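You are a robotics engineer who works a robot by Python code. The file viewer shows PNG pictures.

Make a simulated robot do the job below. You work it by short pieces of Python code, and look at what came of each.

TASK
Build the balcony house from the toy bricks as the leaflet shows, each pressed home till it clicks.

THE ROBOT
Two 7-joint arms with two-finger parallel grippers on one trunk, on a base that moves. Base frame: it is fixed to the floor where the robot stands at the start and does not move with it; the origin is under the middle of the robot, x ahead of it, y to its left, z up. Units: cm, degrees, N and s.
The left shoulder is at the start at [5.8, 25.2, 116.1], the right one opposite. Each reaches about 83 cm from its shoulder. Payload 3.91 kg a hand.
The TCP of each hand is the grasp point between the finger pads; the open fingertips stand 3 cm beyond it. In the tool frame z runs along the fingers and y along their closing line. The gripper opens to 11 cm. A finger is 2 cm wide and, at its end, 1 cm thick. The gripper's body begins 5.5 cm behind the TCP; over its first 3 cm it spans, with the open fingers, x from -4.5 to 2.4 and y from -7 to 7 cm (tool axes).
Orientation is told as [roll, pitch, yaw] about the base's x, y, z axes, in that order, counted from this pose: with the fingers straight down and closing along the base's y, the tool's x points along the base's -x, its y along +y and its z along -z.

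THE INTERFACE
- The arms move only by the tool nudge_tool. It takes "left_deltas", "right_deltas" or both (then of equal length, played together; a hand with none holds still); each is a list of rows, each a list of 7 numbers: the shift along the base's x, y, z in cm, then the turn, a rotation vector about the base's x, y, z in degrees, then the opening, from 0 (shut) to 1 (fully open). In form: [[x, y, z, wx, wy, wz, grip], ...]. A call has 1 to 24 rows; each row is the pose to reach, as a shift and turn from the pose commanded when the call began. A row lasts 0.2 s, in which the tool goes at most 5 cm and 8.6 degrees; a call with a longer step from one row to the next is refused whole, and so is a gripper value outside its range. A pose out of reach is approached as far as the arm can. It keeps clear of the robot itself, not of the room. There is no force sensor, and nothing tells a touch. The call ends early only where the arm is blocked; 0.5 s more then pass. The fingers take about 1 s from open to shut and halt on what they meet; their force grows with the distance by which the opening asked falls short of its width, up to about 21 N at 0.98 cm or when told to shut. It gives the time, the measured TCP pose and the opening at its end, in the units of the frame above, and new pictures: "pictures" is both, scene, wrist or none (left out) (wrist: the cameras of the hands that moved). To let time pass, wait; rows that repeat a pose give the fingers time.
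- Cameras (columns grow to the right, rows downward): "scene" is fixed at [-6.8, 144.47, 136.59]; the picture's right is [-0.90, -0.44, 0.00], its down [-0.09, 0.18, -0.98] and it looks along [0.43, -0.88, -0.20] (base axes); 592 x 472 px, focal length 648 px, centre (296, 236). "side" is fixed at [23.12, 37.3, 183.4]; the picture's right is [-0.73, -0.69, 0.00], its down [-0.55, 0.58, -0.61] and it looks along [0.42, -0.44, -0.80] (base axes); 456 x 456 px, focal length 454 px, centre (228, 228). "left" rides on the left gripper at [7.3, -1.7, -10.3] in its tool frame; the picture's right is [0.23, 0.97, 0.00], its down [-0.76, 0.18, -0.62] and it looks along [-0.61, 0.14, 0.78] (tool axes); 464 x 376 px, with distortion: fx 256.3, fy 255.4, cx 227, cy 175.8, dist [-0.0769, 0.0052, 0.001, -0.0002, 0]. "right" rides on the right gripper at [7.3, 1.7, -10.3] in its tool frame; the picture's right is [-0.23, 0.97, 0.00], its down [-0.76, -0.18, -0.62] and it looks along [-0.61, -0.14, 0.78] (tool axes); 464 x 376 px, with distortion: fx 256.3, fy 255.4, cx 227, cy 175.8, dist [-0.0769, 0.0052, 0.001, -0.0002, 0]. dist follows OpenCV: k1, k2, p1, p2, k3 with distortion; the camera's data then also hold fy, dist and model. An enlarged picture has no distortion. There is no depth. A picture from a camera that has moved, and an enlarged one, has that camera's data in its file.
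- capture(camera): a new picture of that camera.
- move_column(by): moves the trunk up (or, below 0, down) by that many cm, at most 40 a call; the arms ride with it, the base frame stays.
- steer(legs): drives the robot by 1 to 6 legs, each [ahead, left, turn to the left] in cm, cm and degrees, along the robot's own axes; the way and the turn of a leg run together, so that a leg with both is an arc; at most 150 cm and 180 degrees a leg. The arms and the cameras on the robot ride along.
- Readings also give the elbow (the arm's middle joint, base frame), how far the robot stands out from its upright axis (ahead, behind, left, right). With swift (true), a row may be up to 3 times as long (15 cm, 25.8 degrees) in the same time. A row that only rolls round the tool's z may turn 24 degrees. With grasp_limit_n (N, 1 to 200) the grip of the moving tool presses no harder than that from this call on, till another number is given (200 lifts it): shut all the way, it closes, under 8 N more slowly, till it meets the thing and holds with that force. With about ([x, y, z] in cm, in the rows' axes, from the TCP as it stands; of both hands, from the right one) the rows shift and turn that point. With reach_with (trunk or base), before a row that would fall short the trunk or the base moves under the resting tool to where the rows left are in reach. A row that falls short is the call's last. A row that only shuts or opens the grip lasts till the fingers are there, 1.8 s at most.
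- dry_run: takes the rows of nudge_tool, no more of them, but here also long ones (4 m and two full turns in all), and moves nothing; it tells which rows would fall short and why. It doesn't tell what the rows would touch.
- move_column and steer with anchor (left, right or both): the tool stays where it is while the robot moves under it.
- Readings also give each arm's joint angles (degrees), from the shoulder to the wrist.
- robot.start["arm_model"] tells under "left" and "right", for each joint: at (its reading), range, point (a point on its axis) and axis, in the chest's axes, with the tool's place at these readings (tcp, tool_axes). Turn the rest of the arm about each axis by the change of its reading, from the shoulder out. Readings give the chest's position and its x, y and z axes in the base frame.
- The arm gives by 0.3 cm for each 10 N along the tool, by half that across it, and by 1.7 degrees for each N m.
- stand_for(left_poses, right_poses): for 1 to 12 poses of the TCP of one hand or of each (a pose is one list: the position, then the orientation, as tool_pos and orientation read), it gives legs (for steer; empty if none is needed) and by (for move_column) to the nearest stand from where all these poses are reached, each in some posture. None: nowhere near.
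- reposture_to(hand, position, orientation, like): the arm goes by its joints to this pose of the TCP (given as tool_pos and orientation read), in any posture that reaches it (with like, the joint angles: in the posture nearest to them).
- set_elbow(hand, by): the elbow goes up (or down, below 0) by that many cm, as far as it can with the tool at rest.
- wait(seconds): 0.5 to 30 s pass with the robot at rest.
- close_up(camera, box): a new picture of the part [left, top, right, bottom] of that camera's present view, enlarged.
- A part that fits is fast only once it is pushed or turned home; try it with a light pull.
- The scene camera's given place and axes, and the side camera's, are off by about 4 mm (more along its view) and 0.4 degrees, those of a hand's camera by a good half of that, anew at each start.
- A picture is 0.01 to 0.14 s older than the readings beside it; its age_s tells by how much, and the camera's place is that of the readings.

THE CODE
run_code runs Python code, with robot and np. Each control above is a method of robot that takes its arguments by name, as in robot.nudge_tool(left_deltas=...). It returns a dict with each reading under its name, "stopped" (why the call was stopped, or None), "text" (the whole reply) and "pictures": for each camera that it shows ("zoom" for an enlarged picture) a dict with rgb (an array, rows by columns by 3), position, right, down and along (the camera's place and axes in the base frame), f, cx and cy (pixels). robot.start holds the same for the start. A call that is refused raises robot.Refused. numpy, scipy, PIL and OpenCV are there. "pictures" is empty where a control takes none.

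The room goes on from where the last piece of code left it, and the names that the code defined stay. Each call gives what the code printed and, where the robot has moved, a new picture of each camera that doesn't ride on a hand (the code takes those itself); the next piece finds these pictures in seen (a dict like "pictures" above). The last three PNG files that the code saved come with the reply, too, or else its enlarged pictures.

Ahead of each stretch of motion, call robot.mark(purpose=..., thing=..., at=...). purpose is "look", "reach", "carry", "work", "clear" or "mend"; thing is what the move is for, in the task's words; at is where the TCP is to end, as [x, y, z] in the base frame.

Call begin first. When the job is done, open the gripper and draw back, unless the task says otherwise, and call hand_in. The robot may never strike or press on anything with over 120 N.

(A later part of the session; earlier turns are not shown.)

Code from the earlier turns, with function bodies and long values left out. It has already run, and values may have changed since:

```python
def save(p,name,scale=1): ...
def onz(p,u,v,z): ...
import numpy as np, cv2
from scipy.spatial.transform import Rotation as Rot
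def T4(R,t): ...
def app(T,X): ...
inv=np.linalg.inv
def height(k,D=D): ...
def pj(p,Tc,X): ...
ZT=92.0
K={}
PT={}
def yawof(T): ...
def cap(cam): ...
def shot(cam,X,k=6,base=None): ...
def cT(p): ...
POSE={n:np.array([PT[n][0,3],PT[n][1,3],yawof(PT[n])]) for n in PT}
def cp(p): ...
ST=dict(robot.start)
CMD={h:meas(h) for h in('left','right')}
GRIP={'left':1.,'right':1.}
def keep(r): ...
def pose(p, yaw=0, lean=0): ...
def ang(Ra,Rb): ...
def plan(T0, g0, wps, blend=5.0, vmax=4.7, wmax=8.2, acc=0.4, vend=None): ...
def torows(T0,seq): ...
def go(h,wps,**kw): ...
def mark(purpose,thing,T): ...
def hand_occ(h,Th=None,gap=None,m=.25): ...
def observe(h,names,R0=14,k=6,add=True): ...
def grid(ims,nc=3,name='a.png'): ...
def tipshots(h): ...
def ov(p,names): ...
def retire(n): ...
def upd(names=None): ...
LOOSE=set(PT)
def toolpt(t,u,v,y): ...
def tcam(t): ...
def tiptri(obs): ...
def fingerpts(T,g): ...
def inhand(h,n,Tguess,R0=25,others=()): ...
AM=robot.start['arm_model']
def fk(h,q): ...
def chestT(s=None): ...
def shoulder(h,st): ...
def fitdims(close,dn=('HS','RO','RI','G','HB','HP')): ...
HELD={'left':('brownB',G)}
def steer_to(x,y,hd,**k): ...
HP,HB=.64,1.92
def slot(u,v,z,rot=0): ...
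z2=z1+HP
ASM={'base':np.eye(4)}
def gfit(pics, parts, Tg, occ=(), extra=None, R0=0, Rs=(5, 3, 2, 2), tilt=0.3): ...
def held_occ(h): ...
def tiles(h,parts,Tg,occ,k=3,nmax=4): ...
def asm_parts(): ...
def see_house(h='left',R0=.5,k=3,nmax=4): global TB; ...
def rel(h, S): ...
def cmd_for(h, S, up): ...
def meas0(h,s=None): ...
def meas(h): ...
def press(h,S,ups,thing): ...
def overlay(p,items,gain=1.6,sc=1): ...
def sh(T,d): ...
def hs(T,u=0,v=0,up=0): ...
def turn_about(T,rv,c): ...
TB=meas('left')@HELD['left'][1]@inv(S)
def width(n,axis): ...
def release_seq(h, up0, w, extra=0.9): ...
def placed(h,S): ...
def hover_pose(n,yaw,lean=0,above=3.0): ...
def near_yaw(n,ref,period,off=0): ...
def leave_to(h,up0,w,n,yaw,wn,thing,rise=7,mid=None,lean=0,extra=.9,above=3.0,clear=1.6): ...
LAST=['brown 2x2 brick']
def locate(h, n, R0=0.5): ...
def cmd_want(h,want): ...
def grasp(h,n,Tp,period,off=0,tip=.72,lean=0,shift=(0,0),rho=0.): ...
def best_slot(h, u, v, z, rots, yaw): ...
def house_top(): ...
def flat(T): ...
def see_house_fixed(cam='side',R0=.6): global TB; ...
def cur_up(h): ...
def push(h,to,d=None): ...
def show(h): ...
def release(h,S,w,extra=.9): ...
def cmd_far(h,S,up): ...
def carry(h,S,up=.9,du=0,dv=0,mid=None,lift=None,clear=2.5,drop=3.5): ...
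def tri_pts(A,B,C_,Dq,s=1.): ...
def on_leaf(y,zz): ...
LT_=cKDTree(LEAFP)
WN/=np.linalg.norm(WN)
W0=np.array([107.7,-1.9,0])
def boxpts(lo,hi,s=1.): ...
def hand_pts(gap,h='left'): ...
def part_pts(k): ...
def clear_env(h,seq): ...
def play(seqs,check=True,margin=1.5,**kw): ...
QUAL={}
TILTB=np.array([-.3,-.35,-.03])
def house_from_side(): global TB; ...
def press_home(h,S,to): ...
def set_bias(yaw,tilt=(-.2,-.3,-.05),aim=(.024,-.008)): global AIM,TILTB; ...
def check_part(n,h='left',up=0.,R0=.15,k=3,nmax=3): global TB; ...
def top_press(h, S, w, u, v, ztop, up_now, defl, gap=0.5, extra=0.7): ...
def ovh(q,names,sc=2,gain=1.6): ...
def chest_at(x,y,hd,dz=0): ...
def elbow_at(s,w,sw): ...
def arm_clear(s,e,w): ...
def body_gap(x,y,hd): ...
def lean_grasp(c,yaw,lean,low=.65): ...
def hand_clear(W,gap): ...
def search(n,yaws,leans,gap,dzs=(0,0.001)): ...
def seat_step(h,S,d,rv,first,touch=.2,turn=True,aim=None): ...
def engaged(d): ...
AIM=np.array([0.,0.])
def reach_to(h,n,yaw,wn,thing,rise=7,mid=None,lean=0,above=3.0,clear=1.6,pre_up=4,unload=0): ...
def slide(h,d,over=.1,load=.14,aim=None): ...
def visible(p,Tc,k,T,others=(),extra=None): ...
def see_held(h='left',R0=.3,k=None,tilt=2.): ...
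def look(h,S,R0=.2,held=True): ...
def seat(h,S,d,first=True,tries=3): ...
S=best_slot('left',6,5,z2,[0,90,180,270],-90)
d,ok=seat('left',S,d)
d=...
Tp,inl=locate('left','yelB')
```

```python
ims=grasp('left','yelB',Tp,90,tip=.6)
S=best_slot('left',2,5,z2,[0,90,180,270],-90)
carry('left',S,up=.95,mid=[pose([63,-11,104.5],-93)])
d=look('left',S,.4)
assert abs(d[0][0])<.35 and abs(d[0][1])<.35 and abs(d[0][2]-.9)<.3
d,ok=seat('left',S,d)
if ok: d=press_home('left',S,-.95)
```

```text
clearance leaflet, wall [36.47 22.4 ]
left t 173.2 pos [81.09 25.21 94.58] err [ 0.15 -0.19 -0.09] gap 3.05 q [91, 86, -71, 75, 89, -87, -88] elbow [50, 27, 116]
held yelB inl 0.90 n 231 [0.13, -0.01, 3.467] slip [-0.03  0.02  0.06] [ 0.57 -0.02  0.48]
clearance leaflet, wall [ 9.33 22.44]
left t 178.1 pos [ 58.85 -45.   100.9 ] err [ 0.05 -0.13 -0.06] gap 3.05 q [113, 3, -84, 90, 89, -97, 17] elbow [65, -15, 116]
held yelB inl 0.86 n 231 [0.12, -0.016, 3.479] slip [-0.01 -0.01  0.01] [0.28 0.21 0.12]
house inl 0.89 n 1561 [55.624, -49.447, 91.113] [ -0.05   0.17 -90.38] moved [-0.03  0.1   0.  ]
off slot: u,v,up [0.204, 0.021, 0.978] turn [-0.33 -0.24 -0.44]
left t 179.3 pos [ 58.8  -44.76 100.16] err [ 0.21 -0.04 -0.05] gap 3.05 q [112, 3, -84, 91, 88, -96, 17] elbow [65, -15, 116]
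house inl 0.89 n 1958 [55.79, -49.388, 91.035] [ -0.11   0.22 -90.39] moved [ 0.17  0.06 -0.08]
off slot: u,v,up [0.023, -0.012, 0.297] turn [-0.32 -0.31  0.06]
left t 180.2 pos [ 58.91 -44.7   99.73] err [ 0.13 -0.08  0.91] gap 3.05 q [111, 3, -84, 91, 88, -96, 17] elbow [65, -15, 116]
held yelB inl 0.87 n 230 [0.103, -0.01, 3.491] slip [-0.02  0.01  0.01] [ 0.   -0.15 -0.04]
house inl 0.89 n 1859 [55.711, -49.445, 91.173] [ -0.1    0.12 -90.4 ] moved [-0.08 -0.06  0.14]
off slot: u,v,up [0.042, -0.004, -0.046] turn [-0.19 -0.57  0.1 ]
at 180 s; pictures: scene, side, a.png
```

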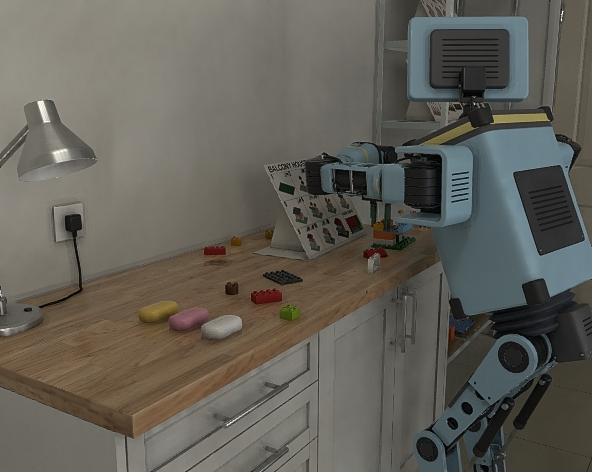

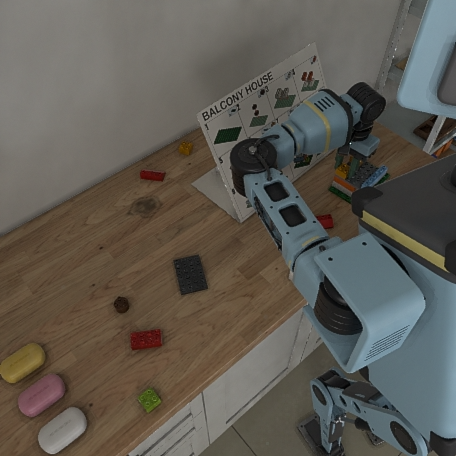

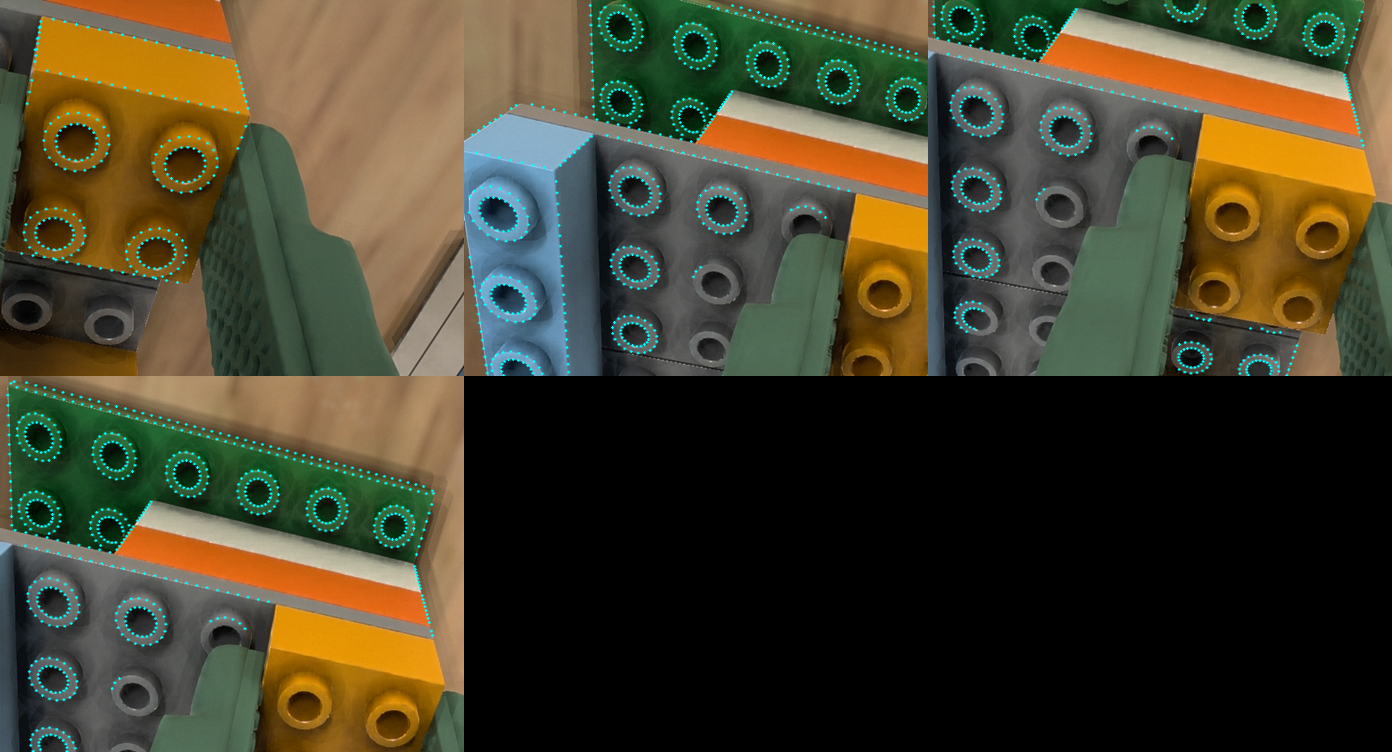

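```python
def box_dist(P,k,T):
    Q=app(inv(T),P);H=height(k)+.42;q=np.abs(Q-[0,0,H/2])-[k[1]*.8,k[2]*.8,H/2]
    return np.linalg.norm(np.maximum(q,0),axis=1)+np.minimum(q.max(1),0)
def shoulder_now(h='left'): return app(chestT(),AM[h]['point'][1])
def swivel_now(h='left'):
    s=shoulder_now(h);w=app(meas0(h),[0,0,-19.]);e=np.array(ST[h+'_elbow']);sw=np.arange(-180,180,1.)
    return sw[np.argmin([np.linalg.norm(elbow_at(s,w,a)-e) for a in sw])]
def audit(seq,skip=(),s=None,sws=(-10,0,10),h='left',held=None,every=1):
    s=shoulder_now(h) if s is None else s
    for i,(T,g) in list(enumerate(seq))[::every]:
        hp=hand_pts(g*11 if held is None else held);P=app(T,hp);w=app(T,[0,0,-19.])
        parts=min([(round(box_dist(P,K[n],PT[n]).min(),1),n) for n in PT if n not in skip]+[(round(box_dist(P,K[n],TB@ASM[n]).min(),1),n) for n in ASM])
        print(i,T[:3,3].round(1),'leaf %.1f wall %.1f table %.1f/%.1f'%(LT_.query(P)[0].min(),((P-W0)@WN).min(),P[:,2].min()-ZT,P[hp[:,2]<-5.4,2].min()-ZT),parts[1],parts[0],'d %.0f arm'%np.linalg.norm(w-s),[round(float(arm_clear(s,elbow_at(s,w,a),w)),1) for a in sws])
print(shoulder_now(),swivel_now(),POSE['yelC'])
ywC=near_yaw('yelC',-65,90)
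for ln in(40,45):
    W=lean_grasp(POSE['yelC'],ywC,ln,.3);audit([(W,4.4/11),(sh(W,[-1.3,2.7,3]),4.4/11)],skip=['yelC'])
# wall foot measured again near the two bricks
q=shot('side',[104,-27,ZT+1],4);save(overlay(q,[(pj(q,cT(q),[[107.7+.107*(y+1.9),y,ZT] for y in np.arange(-40,-5,.5)]),(0,255,255))],1.8,2.5),'a.png')
```

```text
[ 34.07  -2.27 116.76] -6.0 [  99.77  -25.77 -154.9 ]
0 [ 99.3 -24.8  94.1] leaf 5.2 wall 0.8 table 0.1/3.7 slopeB 2.5 d 62 arm [2.6, 2.5, 2.4]
1 [ 98.  -22.1  97.1] leaf 6.4 wall 2.4 table 3.1/6.7 slopeB 6.1 d 60 arm [4.3, 4.3, 4.2]
0 [ 99.2 -24.5  94. ] leaf 4.6 wall 1.2 table 0.1/2.4 slopeB 2.0 d 61 arm [3.9, 3.9, 3.7]
1 [ 97.9 -21.8  97. ] leaf 6.5 wall 2.8 table 3.1/5.4 slopeB 5.6 d 59 arm [5.6, 5.6, 5.5]
at 180 s; pictures: a.png
```

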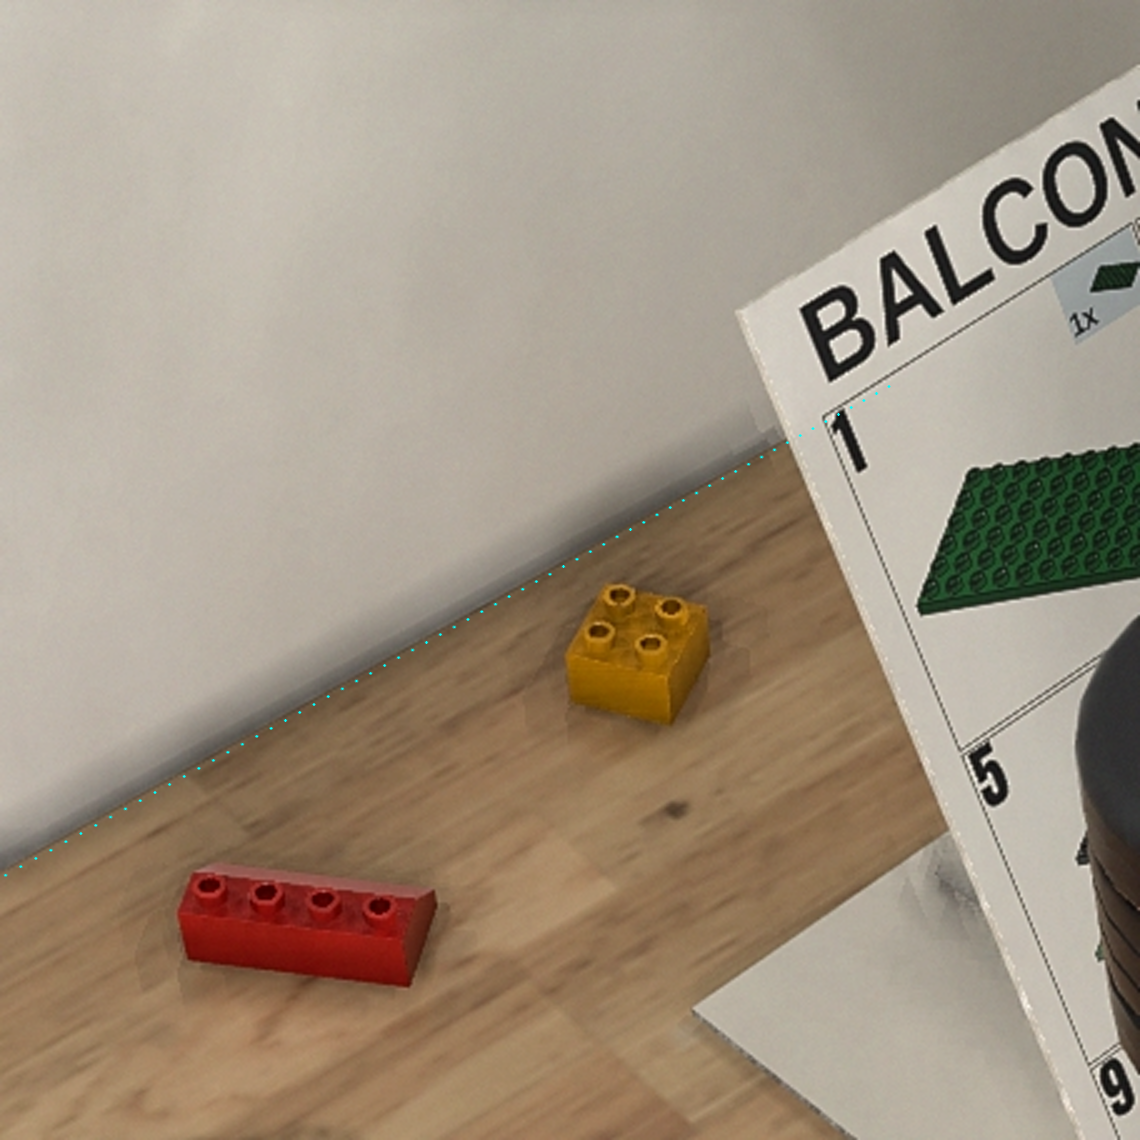

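```python
release('left',S,3.2)
W=lean_grasp(POSE['yelC'],ywC,45,.3);Hv=sh(W,[-1.2,2.5,3.0]);g2=4.7/11
T=CMD['left'];g=GRIP['left']
wp=[(sh(T,[0,0,3]),g),(sh(T,[0,0,5.5]),g),(pose([64,-10,105],-78,15),g2),(pose([86,-5,102.5],ywC,42),g2),(sh(Hv,[-2.2,4.7,2.5]),g2),(Hv,g2)]
seq=plan(T,g,wp,blend=5,vend=.25);print(len(seq));audit(seq,skip=['yelC'])
print(robot.dry_run(left_deltas=torows(T,[seq[int(i)] for i in np.linspace(0,len(seq)-1,20)]+[(W,g2)]))['text'])
```

```text
left t 181.0 pos [ 58.74 -44.62  99.75] err [-0.02  0.03  0.06] gap 4.05 q [112, 3, -84, 91, 88, -96, 18] elbow [65, -15, 116]
21
0 [ 58.8 -44.8 100.8] leaf 9.0 wall 36.8 table 6.7/15.2 yelB 0.3 d 49 arm [8.5, 10.2, 12.3]
1 [ 58.8 -44.8 103.6] leaf 10.4 wall 36.8 table 9.5/18.0 yelB 2.0 d 50 arm [9.3, 11.1, 13.2]
2 [ 59.3 -41.3 105.2] leaf 10.8 wall 36.7 table 11.2/19.6 yelB 3.7 d 47 arm [9.3, 11.4, 13.8]
3 [ 60.  -36.8 105.2] leaf 10.4 wall 36.5 table 11.1/19.5 yelB 6.2 d 43 arm [10.7, 12.9, 15.4]
4 [ 60.7 -32.2 105.2] leaf 9.9 wall 36.3 table 11.0/19.4 slopeA 8.8 d 39 arm [12.9, 14.2, 15.6]
5 [ 61.4 -27.6 105.2] leaf 9.5 wall 36.2 table 11.0/19.2 slopeA 8.7 d 36 arm [13.9, 15.1, 16.3]
6 [ 62.1 -23.1 105.1] leaf 9.0 wall 36.0 table 10.9/19.1 slopeA 9.6 d 33 arm [15.2, 16.2, 17.0]
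7 [ 62.7 -18.5 105.1] leaf 8.5 wall 35.9 table 10.9/18.9 window 10.5 d 31 arm [15.1, 17.3, 17.3]
8 [ 63.5 -14.  105. ] leaf 8.2 wall 35.7 table 10.8/18.8 window 11.3 d 30 arm [15.0, 17.3, 17.3]
9 [ 65.9 -10.2 104.8] leaf 8.0 wall 33.9 table 10.6/18.2 black 11.8 d 31 arm [14.6, 17.3, 17.3]
10 [ 70.2  -8.6 104.3] leaf 7.4 wall 30.1 table 10.1/17.3 black 10.8 d 34 arm [14.0, 17.3, 17.3]
11 [ 74.6  -7.6 103.8] leaf 6.8 wall 26.2 table 9.6/16.2 black 10.7 d 38 arm [13.4, 16.8, 16.8]
12 [ 79.1  -6.6 103.3] leaf 6.9 wall 22.2 table 9.1/14.4 black 11.4 d 41 arm [12.8, 17.0, 17.0]
13 [ 83.6  -5.9 102.7] leaf 9.1 wall 18.2 table 8.7/12.6 black 11.8 d 45 arm [12.3, 16.2, 17.3]
14 [ 87.8  -7.5 101.9] leaf 8.4 wall 14.2 table 8.0/11.0 slopeB 8.9 d 49 arm [11.7, 15.4, 15.9]
15 [ 90.7 -10.9 101. ] leaf 6.6 wall 11.0 table 7.1/9.9 slopeB 5.4 d 51 arm [11.4, 12.8, 12.8]
16 [ 93.5 -14.5 100.2] leaf 6.2 wall 7.9 table 6.3/8.8 slopeB 3.9 d 54 arm [10.0, 10.0, 10.0]
17 [ 95.7 -17.7  99.1] leaf 6.6 wall 5.4 table 5.2/7.6 slopeB 3.9 d 56 arm [8.2, 8.2, 8.2]
18 [ 97.1 -20.1  98. ] leaf 7.0 wall 3.8 table 4.1/6.5 slopeB 5.1 d 58 arm [7.1, 7.1, 7.0]
19 [ 97.7 -21.5  97.3] leaf 6.7 wall 3.0 table 3.4/5.7 slopeB 5.7 d 59 arm [5.9, 5.9, 5.8]
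20 [ 98. -22.  97.] leaf 6.5 wall 2.7 table 3.1/5.4 slopeB 5.5 d 59 arm [5.5, 5.4, 5.3]
every row is in reach
at 181 s; pictures: scene, side
```

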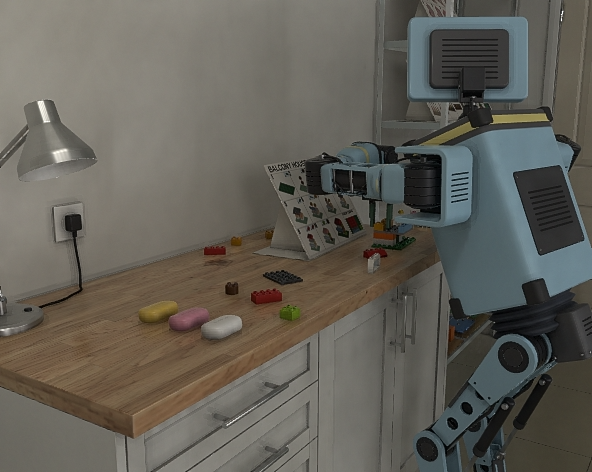

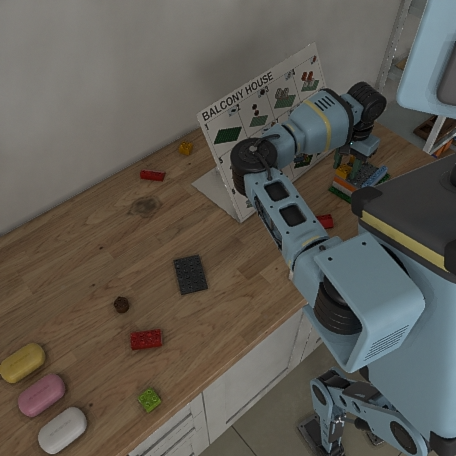

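```python
mark('reach','yellow 2x2 brick',W)
s1=plan(T,g,wp[:3]+[(pose([87.5,-6.5,102],ywC,43),g2)],blend=5)
play({'left':s1});print('swivel',swivel_now())
assert -35<swivel_now()<45
go('left',wp[4:],blend=4,vend=.25);print('swivel',swivel_now())
Tp,inl=locate('left','yelC')
p=dict(cap('left'),cam='left');q=shot('scene',[92,-20,102],3)
save(overlay(p,[],1.5,2.2),'b.png');save(overlay(q,[(pj(q,cT(q),app(meas('left'),hand_pts(4.7))),(255,255,0))],1.6,2.2),'c.png')
```

```text
clearance leaflet, wall [ 5.79 14.64]
left t 184.6 pos [ 87.71  -6.57 101.96] err [ 0.3  -0.18 -0.07] gap 4.69 q [93, 72, -66, 92, 104, -57, -31] elbow [57, 22, 113]
swivel -8.0
clearance leaflet, wall [6.16 2.66]
left t 186.6 pos [ 97.92 -22.1   97.08] err [ 0.09 -0.25  0.1 ] gap 4.69 q [98, 39, -69, 57, 99, -54, -37] elbow [66, 6, 110]
swivel -15.0
yelC inl 0.88 n 268 [99.803, -25.821, 91.117] -154.86 moved [ 0.04 -0.05  0.07] 0.04
at 187 s; pictures: scene, side, a.png, b.png, c.png
```

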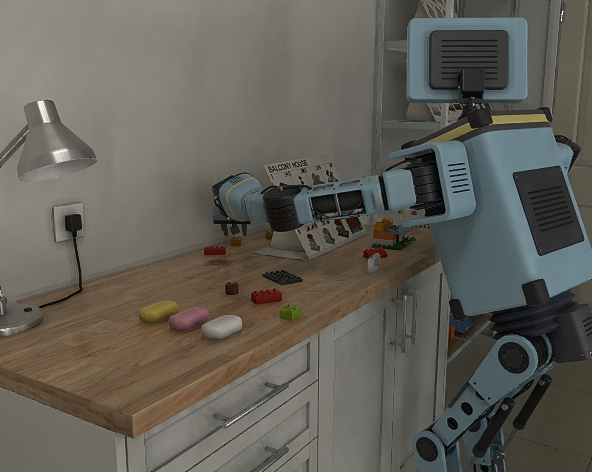

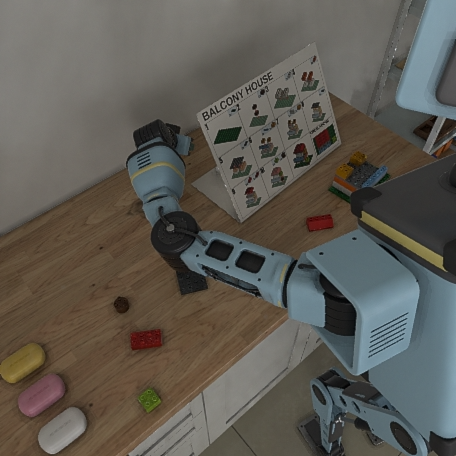

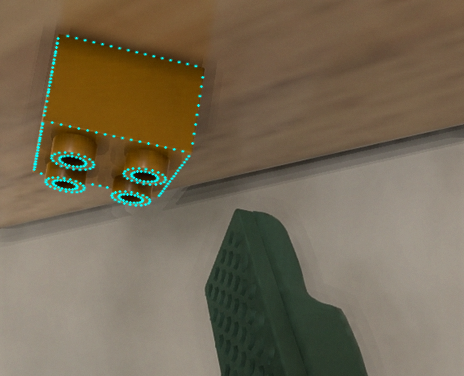

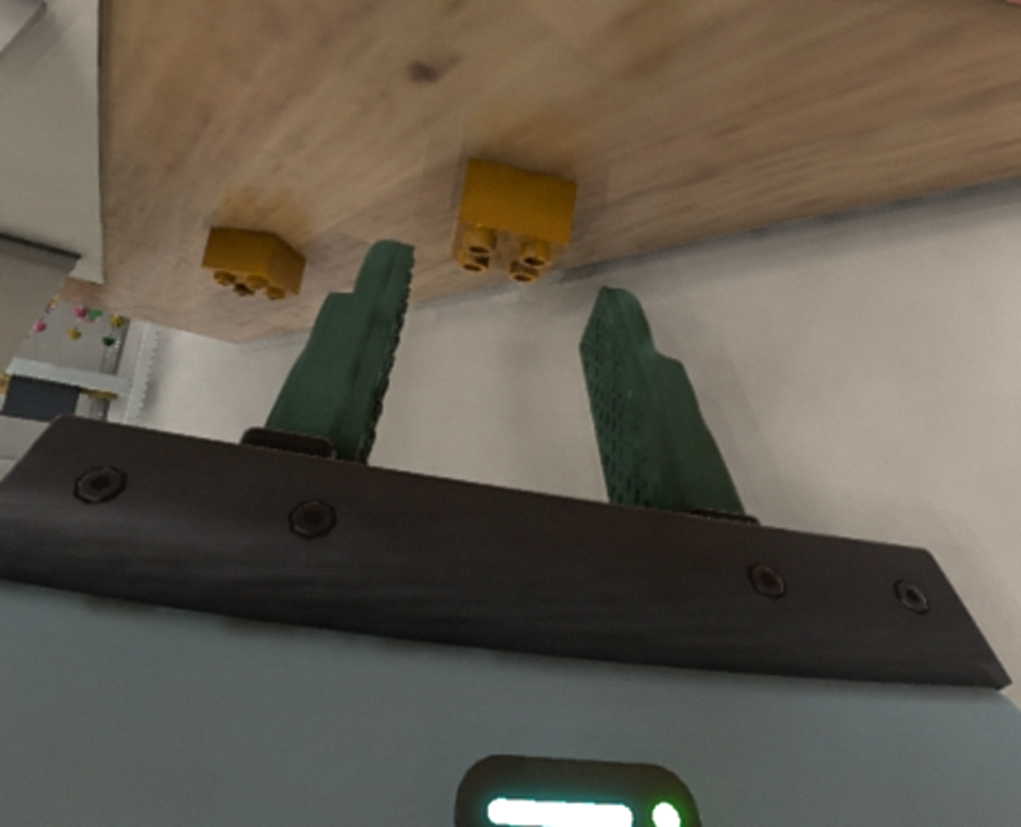

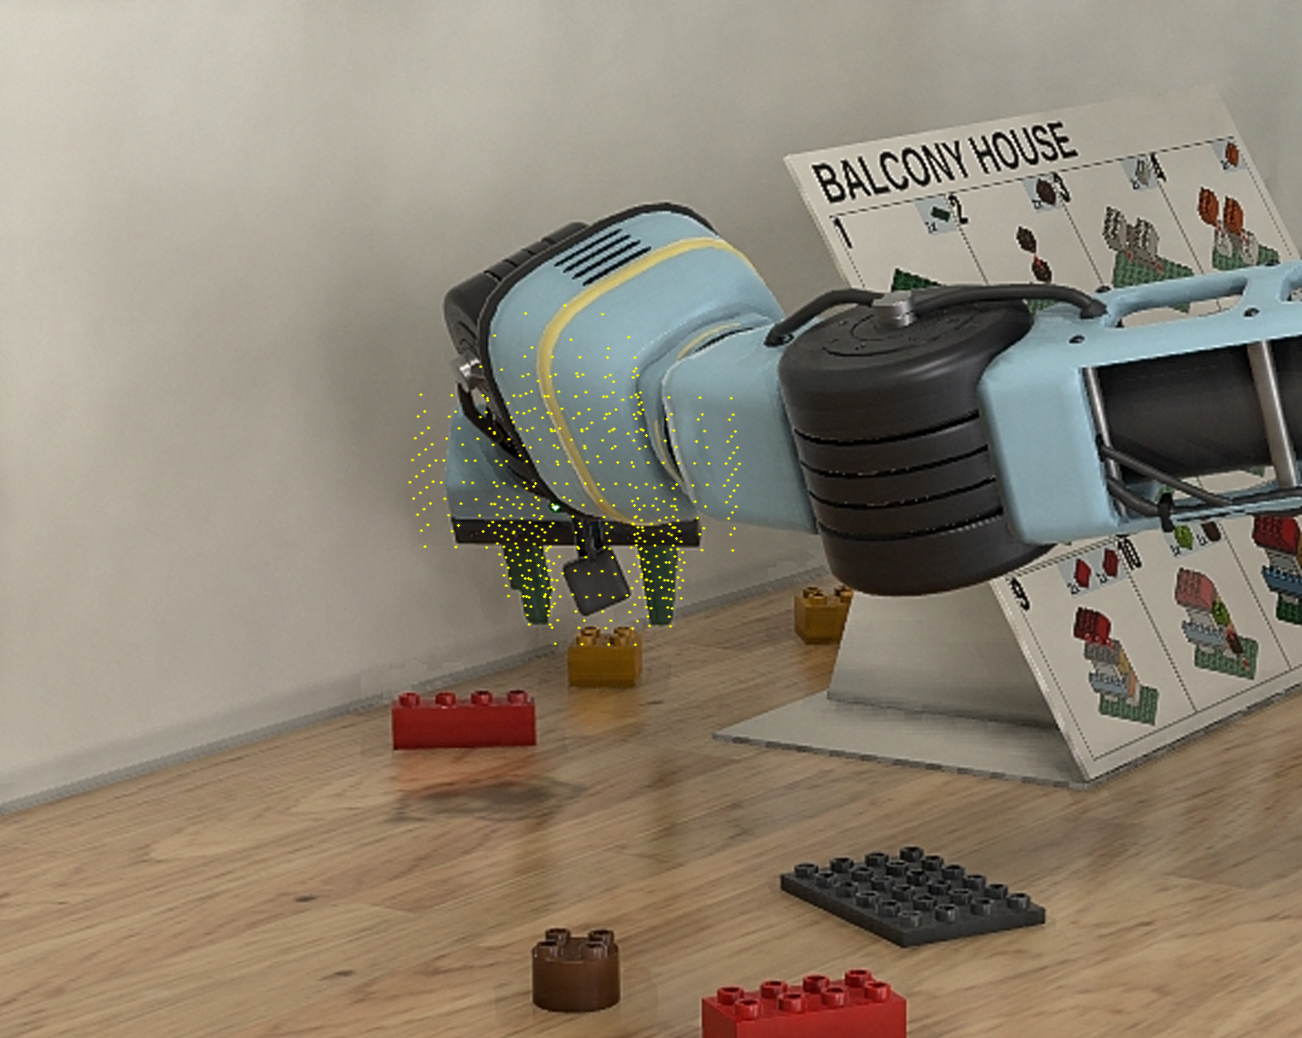

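```python
TpC=Tp
TpD,_=locate('left','yelD');POSE['yelD']=np.array([TpD[0,3],TpD[1,3],yawof(TpD)]);upd(['yelD'])
pc=cp(p);print('strut foot',onz(pc,80/2.2,256/2.2,ZT+.2),'foot edge',onz(pc,100/2.2,100/2.2,ZT+.1),onz(pc,104/2.2,283/2.2,ZT+.1))
def grasp_at(h,n,Tp,W,pre):
    Tg=cmd_want(h,W);g=GRIP[h];mark('reach',LAST[0],Tg)
    seq=plan(CMD[h],g,[(sh(Tg,pre),g),(Tg,g)],blend=1.2,vend=.15)+[(Tg,g),(Tg,0.)]
    play({h:seq},margin=.5)
    retire(n);LOOSE.discard(n);PT.pop(n)
    G=inv(meas(h))@Tp;G[1,3]=-.01;HELD[h]=(n,G)
    return see_held(h,R0=.3)
W=lean_grasp([TpC[0,3],TpC[1,3]],yawof(TpC)+90,45,.33+TpC[2,3]-ZT)
ims=grasp_at('left','yelC',TpC,W,[-.5,1.1,1.4]);grid(ims);print('swivel',swivel_now())
```

```text
yelD inl 0.82 n 216 [94.68, -39.225, 91.117] -50.69 moved [-0.03 -0.22  0.07] 0.1
strut foot [ 86.3  -52.67  91.25] foot edge [ 88.49 -30.28  91.15] [ 87.2  -60.83  91.15]
clearance leaflet, wall [4.58 1.35]
left t 188.1 pos [ 99.1  -24.25  94.19] err [ 0.21 -0.13  0.18] gap 3.08 q [97, 33, -70, 50, 100, -51, -40] elbow [66, 3, 109]
held yelC inl 0.87 n 219 [1.211, 0.018, 3.044] slip [ 0.05  0.03 -0.11] [-0.63  0.02 -0.45]
swivel -15.0
at 188 s; pictures: scene, side, a.png
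```

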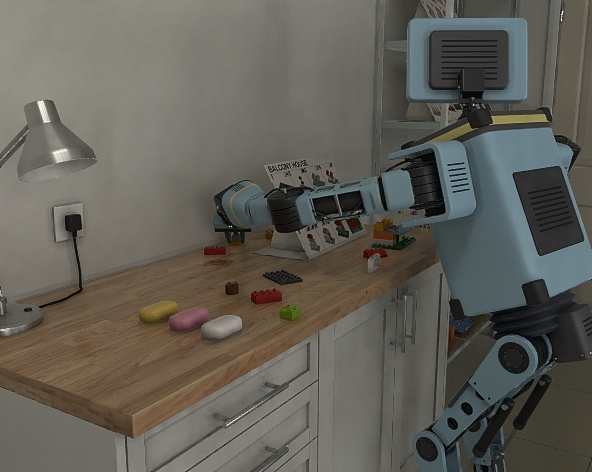

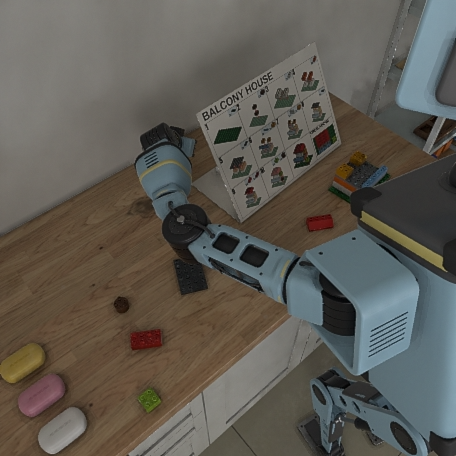

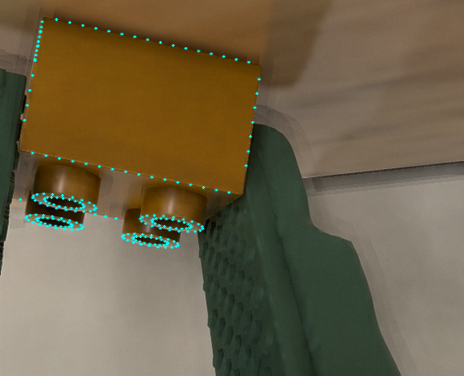

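```python
house_from_side()
def see_held6(h='left',R0=0,tilt=2.):
    n,G=HELD[h];Th=meas(h);parts=[(K[n],np.eye(4))];occ=[(kk,TB@T) for kk,T in asm_parts() if (TB@T)[2,3]+height(kk)>(Th@G)[2,3]+.1]
    pics=tiles(h,parts,Th@G,occ,6,4)
    T,inl,ims,c=gfit(pics,parts,Th@G,occ,hand_occ(h,m=.12),R0=R0,tilt=tilt)
    G2=inv(Th)@T;print('held6',n,'inl %.2f n %d'%(inl,c),G2[:3,3].round(3).tolist(),'slip',G2[:3,3]-G[:3,3],Rot.from_matrix(G2[:3,:3]@G[:3,:3].T).as_rotvec(degrees=True))
    HELD[h]=(n,G2);return ims
see_held6()
set_bias(-90,tilt=(0,0,0),aim=(.0,-.005))
S=best_slot('left',6,5,z2+HB,[0,90,180,270],-90)
Th=cmd_far('left',S,1.0);T=CMD['left']
wp=[(sh(T,[-.2,.4,1.5]),0),(sh(T,[-3.4,7.2,6]),0),(pose([87,-6,103],ywC,45),0),(pose([66,-10,106],-80,45),0),(sh(Th,[0,0,3.5]),0),(sh(Th,[0,0,1.2]),0),(Th,0)]
seq=plan(T,0,wp,blend=4,vend=.2);print(len(seq));audit(seq,held=3.1,every=2);audit([(cmd_far('left',S,0),0)],held=4.2)
print(robot.dry_run(left_deltas=torows(T,[seq[int(i)] for i in np.linspace(0,len(seq)-1,22)]))['text'])
```

```text
side house inl 0.75 [ 55.59 -49.55  91.05] -90.16 vs [ 55.71 -49.44  91.11] -90.4
held6 yelC inl 0.70 n 193 [1.248, 0.002, 2.983] slip [ 0.04 -0.02 -0.06] [ 0.24 -0.07  0.13]
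23
0 [ 99.  -24.   94.8] leaf 5.3 wall 1.5 table 1.0/3.2 slopeB 2.7 d 60 arm [4.2, 4.1, 4.0]
2 [ 96.5 -18.8  98.8] leaf 7.2 wall 4.6 table 4.9/7.2 slopeB 4.7 d 57 arm [7.7, 7.7, 7.7]
4 [ 91.5 -11.7 101.4] leaf 6.4 wall 10.3 table 7.6/9.9 slopeB 5.4 d 52 arm [11.4, 12.4, 12.4]
6 [ 84.6  -6.6 103.3] leaf 9.3 wall 17.4 table 9.4/11.8 black 11.0 d 46 arm [11.8, 15.7, 17.2]
8 [ 75.7  -8.1 104.6] leaf 5.8 wall 25.5 table 10.7/13.1 black 12.0 d 38 arm [12.0, 16.5, 17.2]
10 [ 67.1 -10.5 105.8] leaf 7.5 wall 33.4 table 11.9/14.3 black 13.2 d 31 arm [12.4, 17.2, 17.2]
12 [ 64.4 -19.  105.9] leaf 8.2 wall 35.0 table 12.1/14.4 slopeA 13.0 d 29 arm [12.4, 17.2, 17.2]
14 [ 62.7 -28.  105.9] leaf 8.7 wall 35.5 table 12.0/14.3 slopeA 10.0 d 30 arm [12.3, 16.0, 16.0]
16 [ 61.1 -37.  105.8] leaf 9.5 wall 36.1 table 12.0/14.2 yelB 6.3 d 34 arm [12.4, 14.0, 14.9]
18 [ 59.6 -45.5 105.8] leaf 10.3 wall 36.6 table 11.9/14.2 yelB 4.4 d 39 arm [11.5, 12.5, 13.9]
20 [ 58.8 -49.8 104.1] leaf 9.9 wall 36.8 table 10.2/12.5 yelA 2.7 d 42 arm [9.1, 10.8, 12.8]
22 [ 58.8 -49.8 102.3] leaf 8.9 wall 36.8 table 8.4/10.6 yelA 0.9 d 42 arm [8.9, 10.4, 12.2]
0 [ 58.8 -49.8 101.3] leaf 8.5 wall 36.8 table 7.4/9.6 yelA 0.4 d 42 arm [8.7, 10.2, 11.9]
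every row is in reach
at 188 s; pictures: scene, side, 946_zoom.png, 948_zoom.png
```

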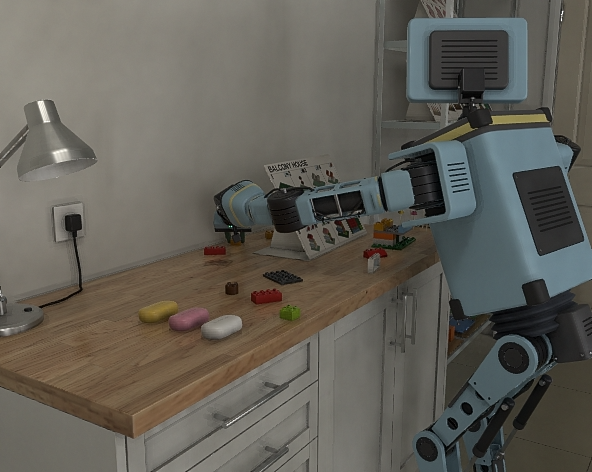

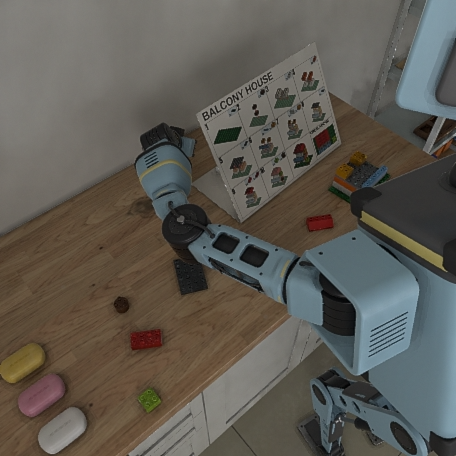

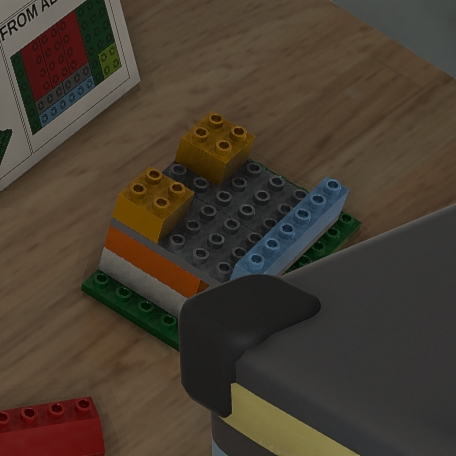

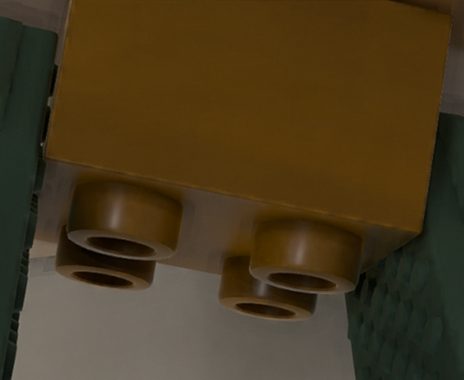

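```python
mark('carry','yellow 2x2 brick',cmd_far('left',S,0))
play({'left':seq+[seq[-1]]},margin=1.)
print('swivel',swivel_now())
i1=see_held(R0=.1);G36=HELD['left'][1].copy();i0=see_held6();G6=HELD['left'][1].copy()
i2=see_house(R0=.4);d=rel('left',S);HELD['left']=('yelC',G36);d=rel('left',S);grid(i1+i0+i2)
q=shot('side',app(TB@S,[0,0,1]),6);save(overlay(q,[],1.8,2),'b.png')
```

```text
clearance leaflet, wall [5.27 1.53]
left t 193.0 pos [ 58.77 -49.79 102.13] err [ 0.14 -0.12  0.03] gap 3.09 q [101, 17, -78, 109, 64, -59, 23] elbow [66, -7, 110]
swivel -14.0
held yelC inl 0.91 n 219 [1.202, 0.011, 3.048] slip [-0.05  0.01  0.06] [0.01 0.04 0.04]
held6 yelC inl 0.77 n 193 [1.239, -0.007, 2.988] slip [ 0.04 -0.02 -0.06] [ 0.29 -0.14  0.06]
house inl 0.88 n 971 [55.748, -49.35, 91.186] [  0.02   0.14 -90.25] moved [0.09 0.13 0.08]
off slot: u,v,up [0.208, -0.009, 1.081] turn [-0.07 -0.27 -0.23]
off slot: u,v,up [0.277, 0.009, 1.066] turn [ 0.09 -0.13  0.02]
at 193 s; pictures: scene, side, a.png, b.png
```

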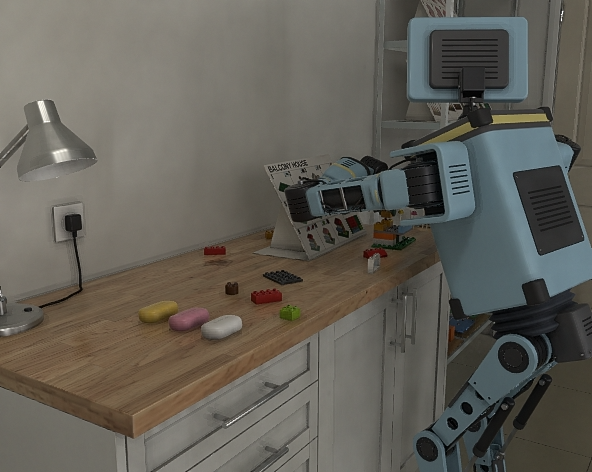

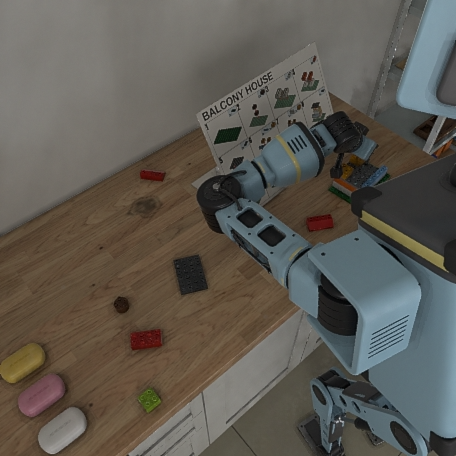

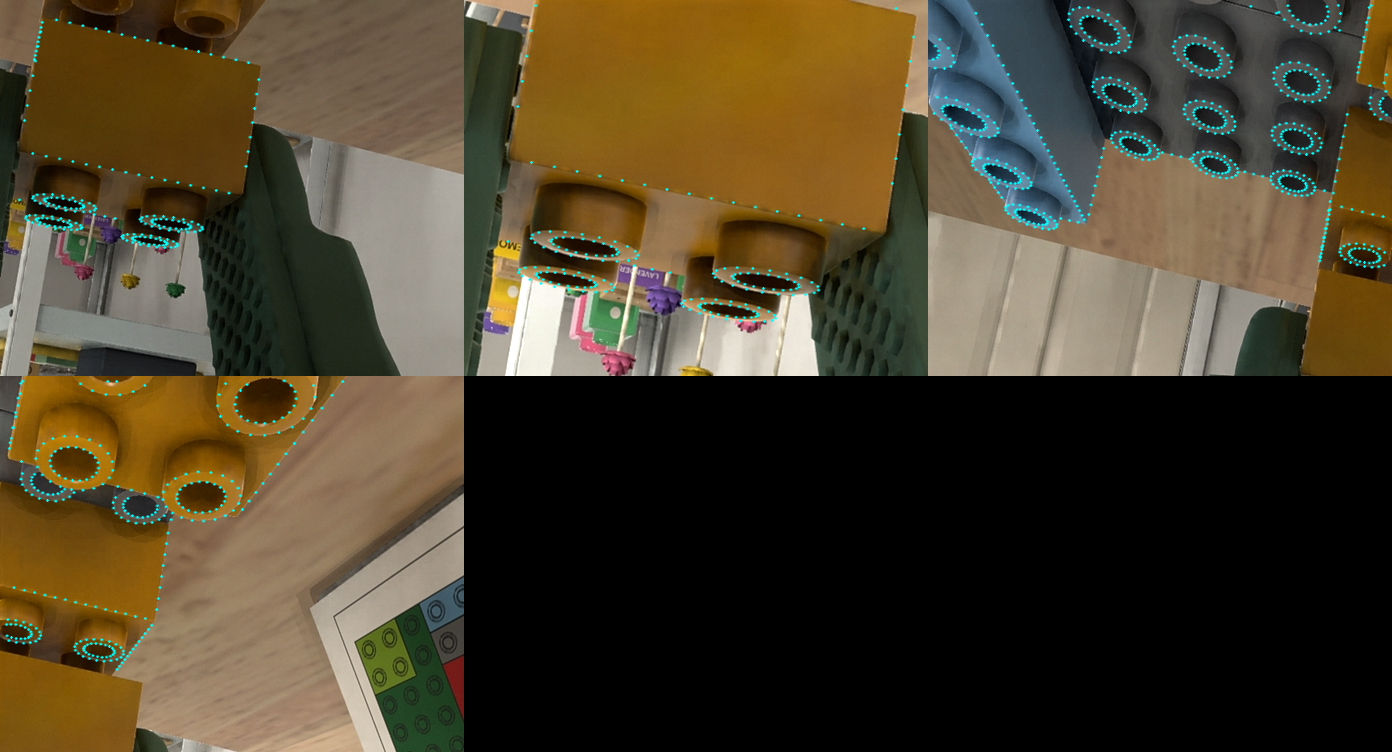

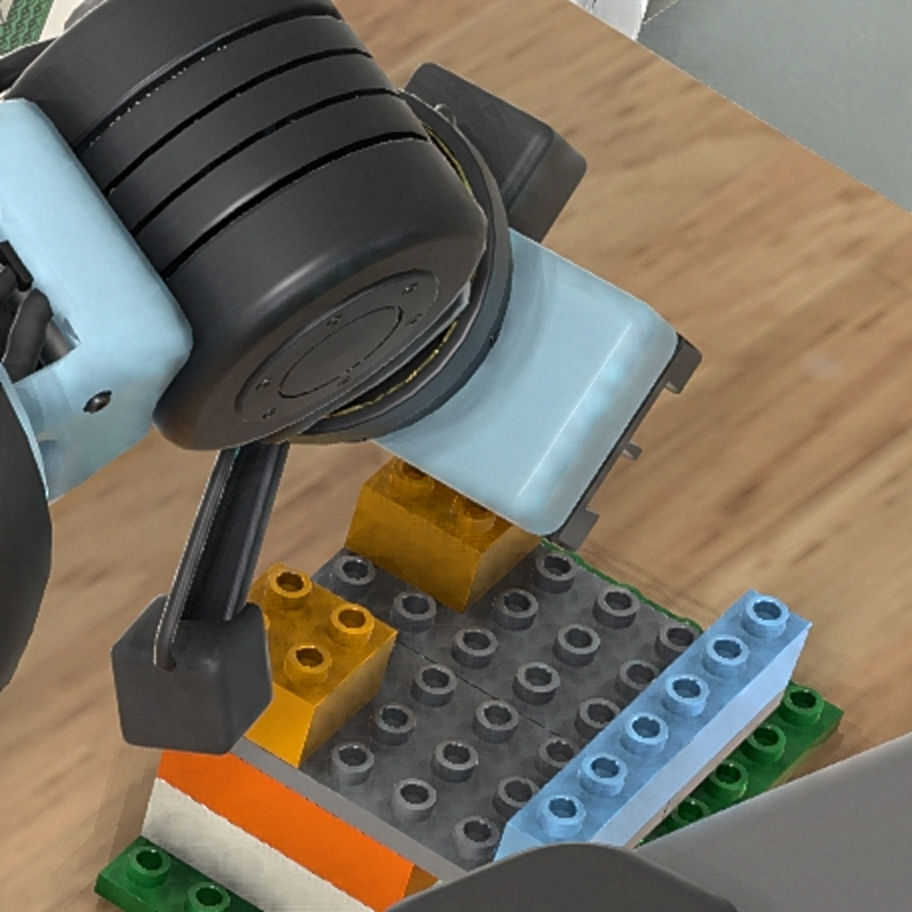

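```python
AIM=np.array([.05,.003])
def engaged(d,lim=None): return d[0][2]<(lim or ENG[0]) and np.abs(d[0][:2]-AIM).max()<ENG[1]
ENG=[.385,.09]
d,ok=seat('left',S,d,tries=1);print(ok)
```

```text
left t 194.0 pos [ 58.78 -49.36 101.56] err [-0.08 -0.02  0.18] gap 3.09 q [100, 17, -78, 110, 63, -59, 23] elbow [66, -7, 109]
house inl 0.88 n 992 [55.535, -49.341, 91.133] [  0.02   0.   -90.23] moved [-0.21  0.01 -0.05]
off slot: u,v,up [0.011, -0.007, 0.407] turn [ 0.18 -0.28  0.06]
False
at 194 s; pictures: scene, side, a.png
```

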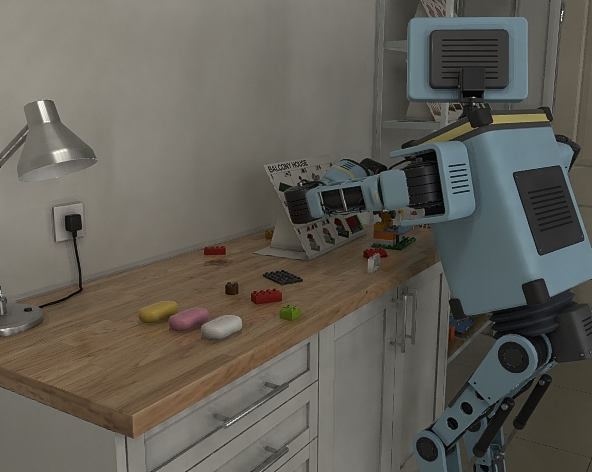

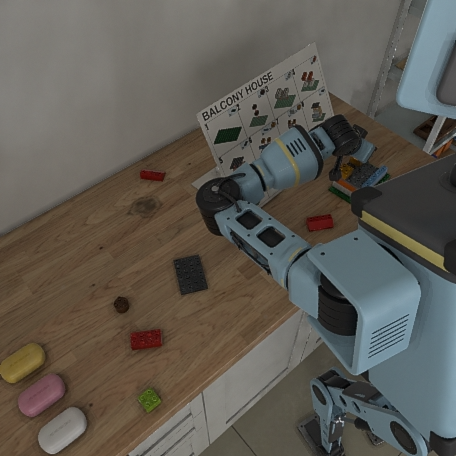

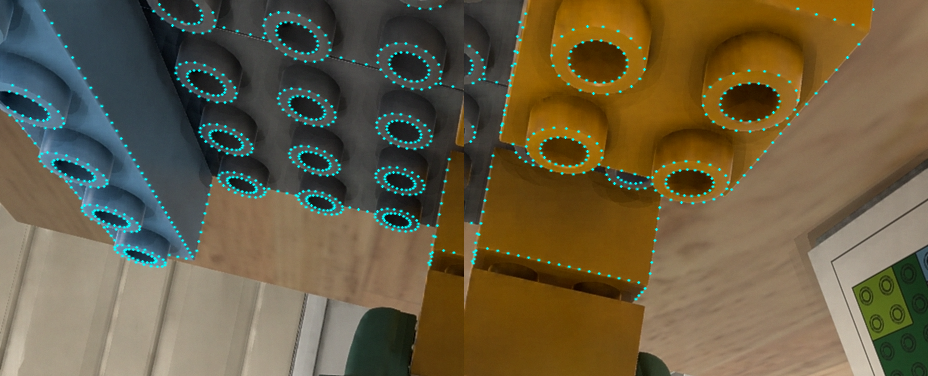

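```python
slide('left',d,over=.1,load=.13,aim=(.08,.003))
d=look('left',S,.2,held=False);print(engaged(d))
```

```text
left t 195.4 pos [ 58.74 -49.62 101.59] err [ 0.05 -0.11  0.24] gap 3.09 q [100, 17, -78, 110, 63, -58, 23] elbow [67, -7, 110]
house inl 0.51 n 978 [55.724, -49.532, 91.218] [  0.21  -0.48 -89.86] moved [ 0.19 -0.19  0.09]
off slot: u,v,up [0.167, -0.029, 0.335] turn [-0.03  0.17 -0.38]
False
at 195 s; pictures: scene, side, a.png
```

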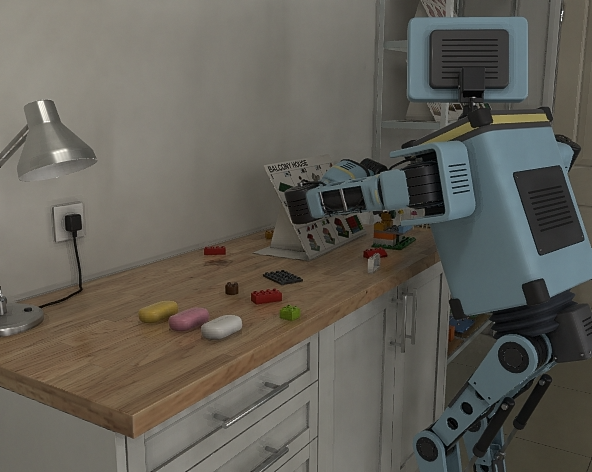

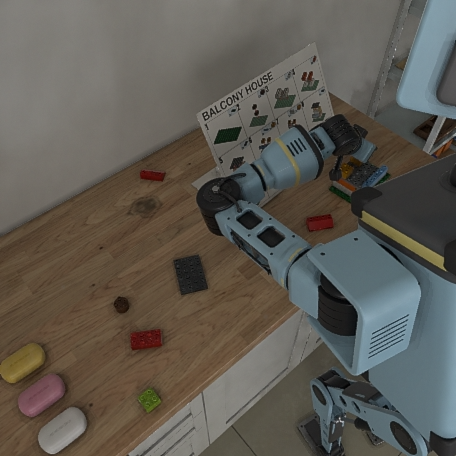

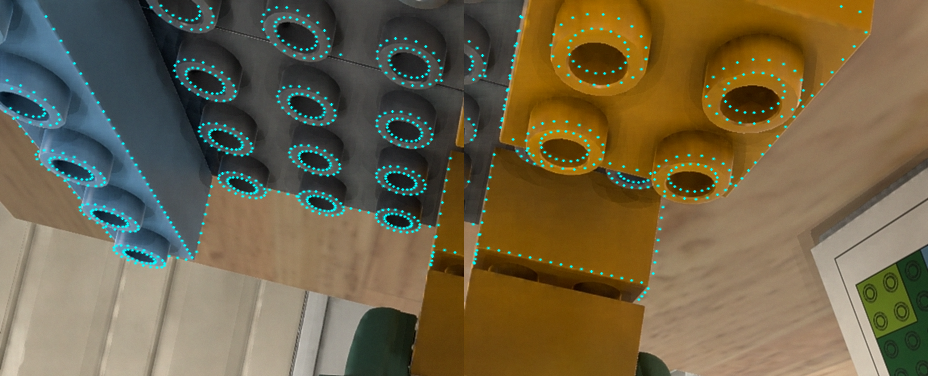

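```python
RELP={}
def see_house(h='left',R0=.5,k=3,nmax=4,extra_init=()):
    global TB
    parts=asm_parts();occ=held_occ(h);pics=tiles(h,parts,TB,occ,k,nmax);best=None
    inits=[(TB,R0)]+[(T,0) for T in extra_init]
    if h in RELP and np.linalg.norm((meas(h)@RELP[h])[:3,3]-TB[:3,3])<.6: inits=[(meas(h)@RELP[h],0)]+inits
    for T0,r0 in inits:
        r=gfit(pics,parts,T0,occ,hand_occ(h),R0=r0,Rs=(7,5,3,2,2))
        if best is None or r[1]>best[1]: best=r
        if best[1]>.87: break
    if best[1]<.8:
        for dz in(-.12,.12,-.25,.25):
            r=gfit(pics,parts,sh(TB,[0,0,dz]),occ,hand_occ(h),R0=max(R0,.25),Rs=(7,5,3,2,2))
            if r[1]>best[1]: best=r
            if best[1]>.85: break
    T,inl,ims,n=best;QUAL['house']=inl
    print('house inl %.2f n %d'%(inl,n),T[:3,3].round(3).tolist(),Rot.from_matrix(T[:3,:3]).as_euler('xyz',degrees=True),'moved',T[:3,3]-TB[:3,3]);TB=T;RELP[h]=inv(meas(h))@T
    return ims
T0=meas('left')@HELD['left'][1]@inv(T4(np.eye(3),[.05,0,.38])@S)
ims=see_house(R0=0,extra_init=[T0]);d=rel('left',S);grid(ims)
```

```text
house inl 0.87 n 987 [55.693, -49.58, 91.178] [  0.04   0.13 -90.35] moved [-0.03 -0.05 -0.04]
off slot: u,v,up [0.015, -0.007, 0.403] turn [ 0.15 -0.44  0.1 ]
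at 195 s; pictures: a.png
```

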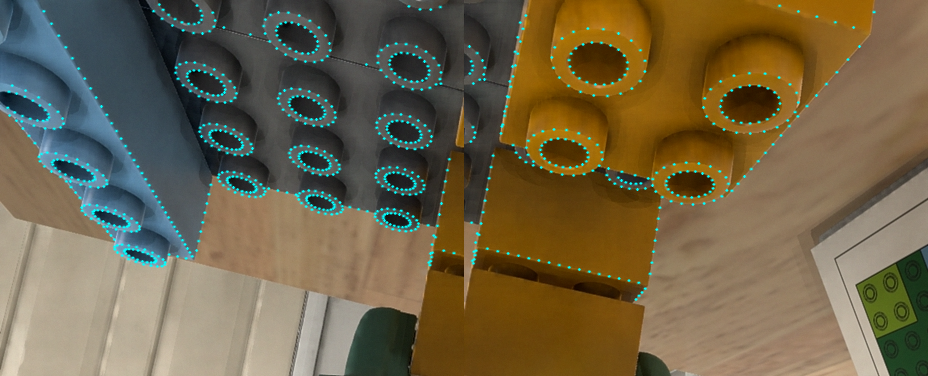

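```python
q=shot('left',app(TB@S,[-1.6,0,.2]),6)
Xa=app(TB@S,[[-1.575,y,zz] for zz in(0,.35,.425) for y in np.linspace(-1.5,1.5,16)])
save(overlay(q,[(pj(q,cT(q),Xa),(0,255,255))],2.2,3),'a.png')
```

```text
at 195 s; pictures: a.png
```

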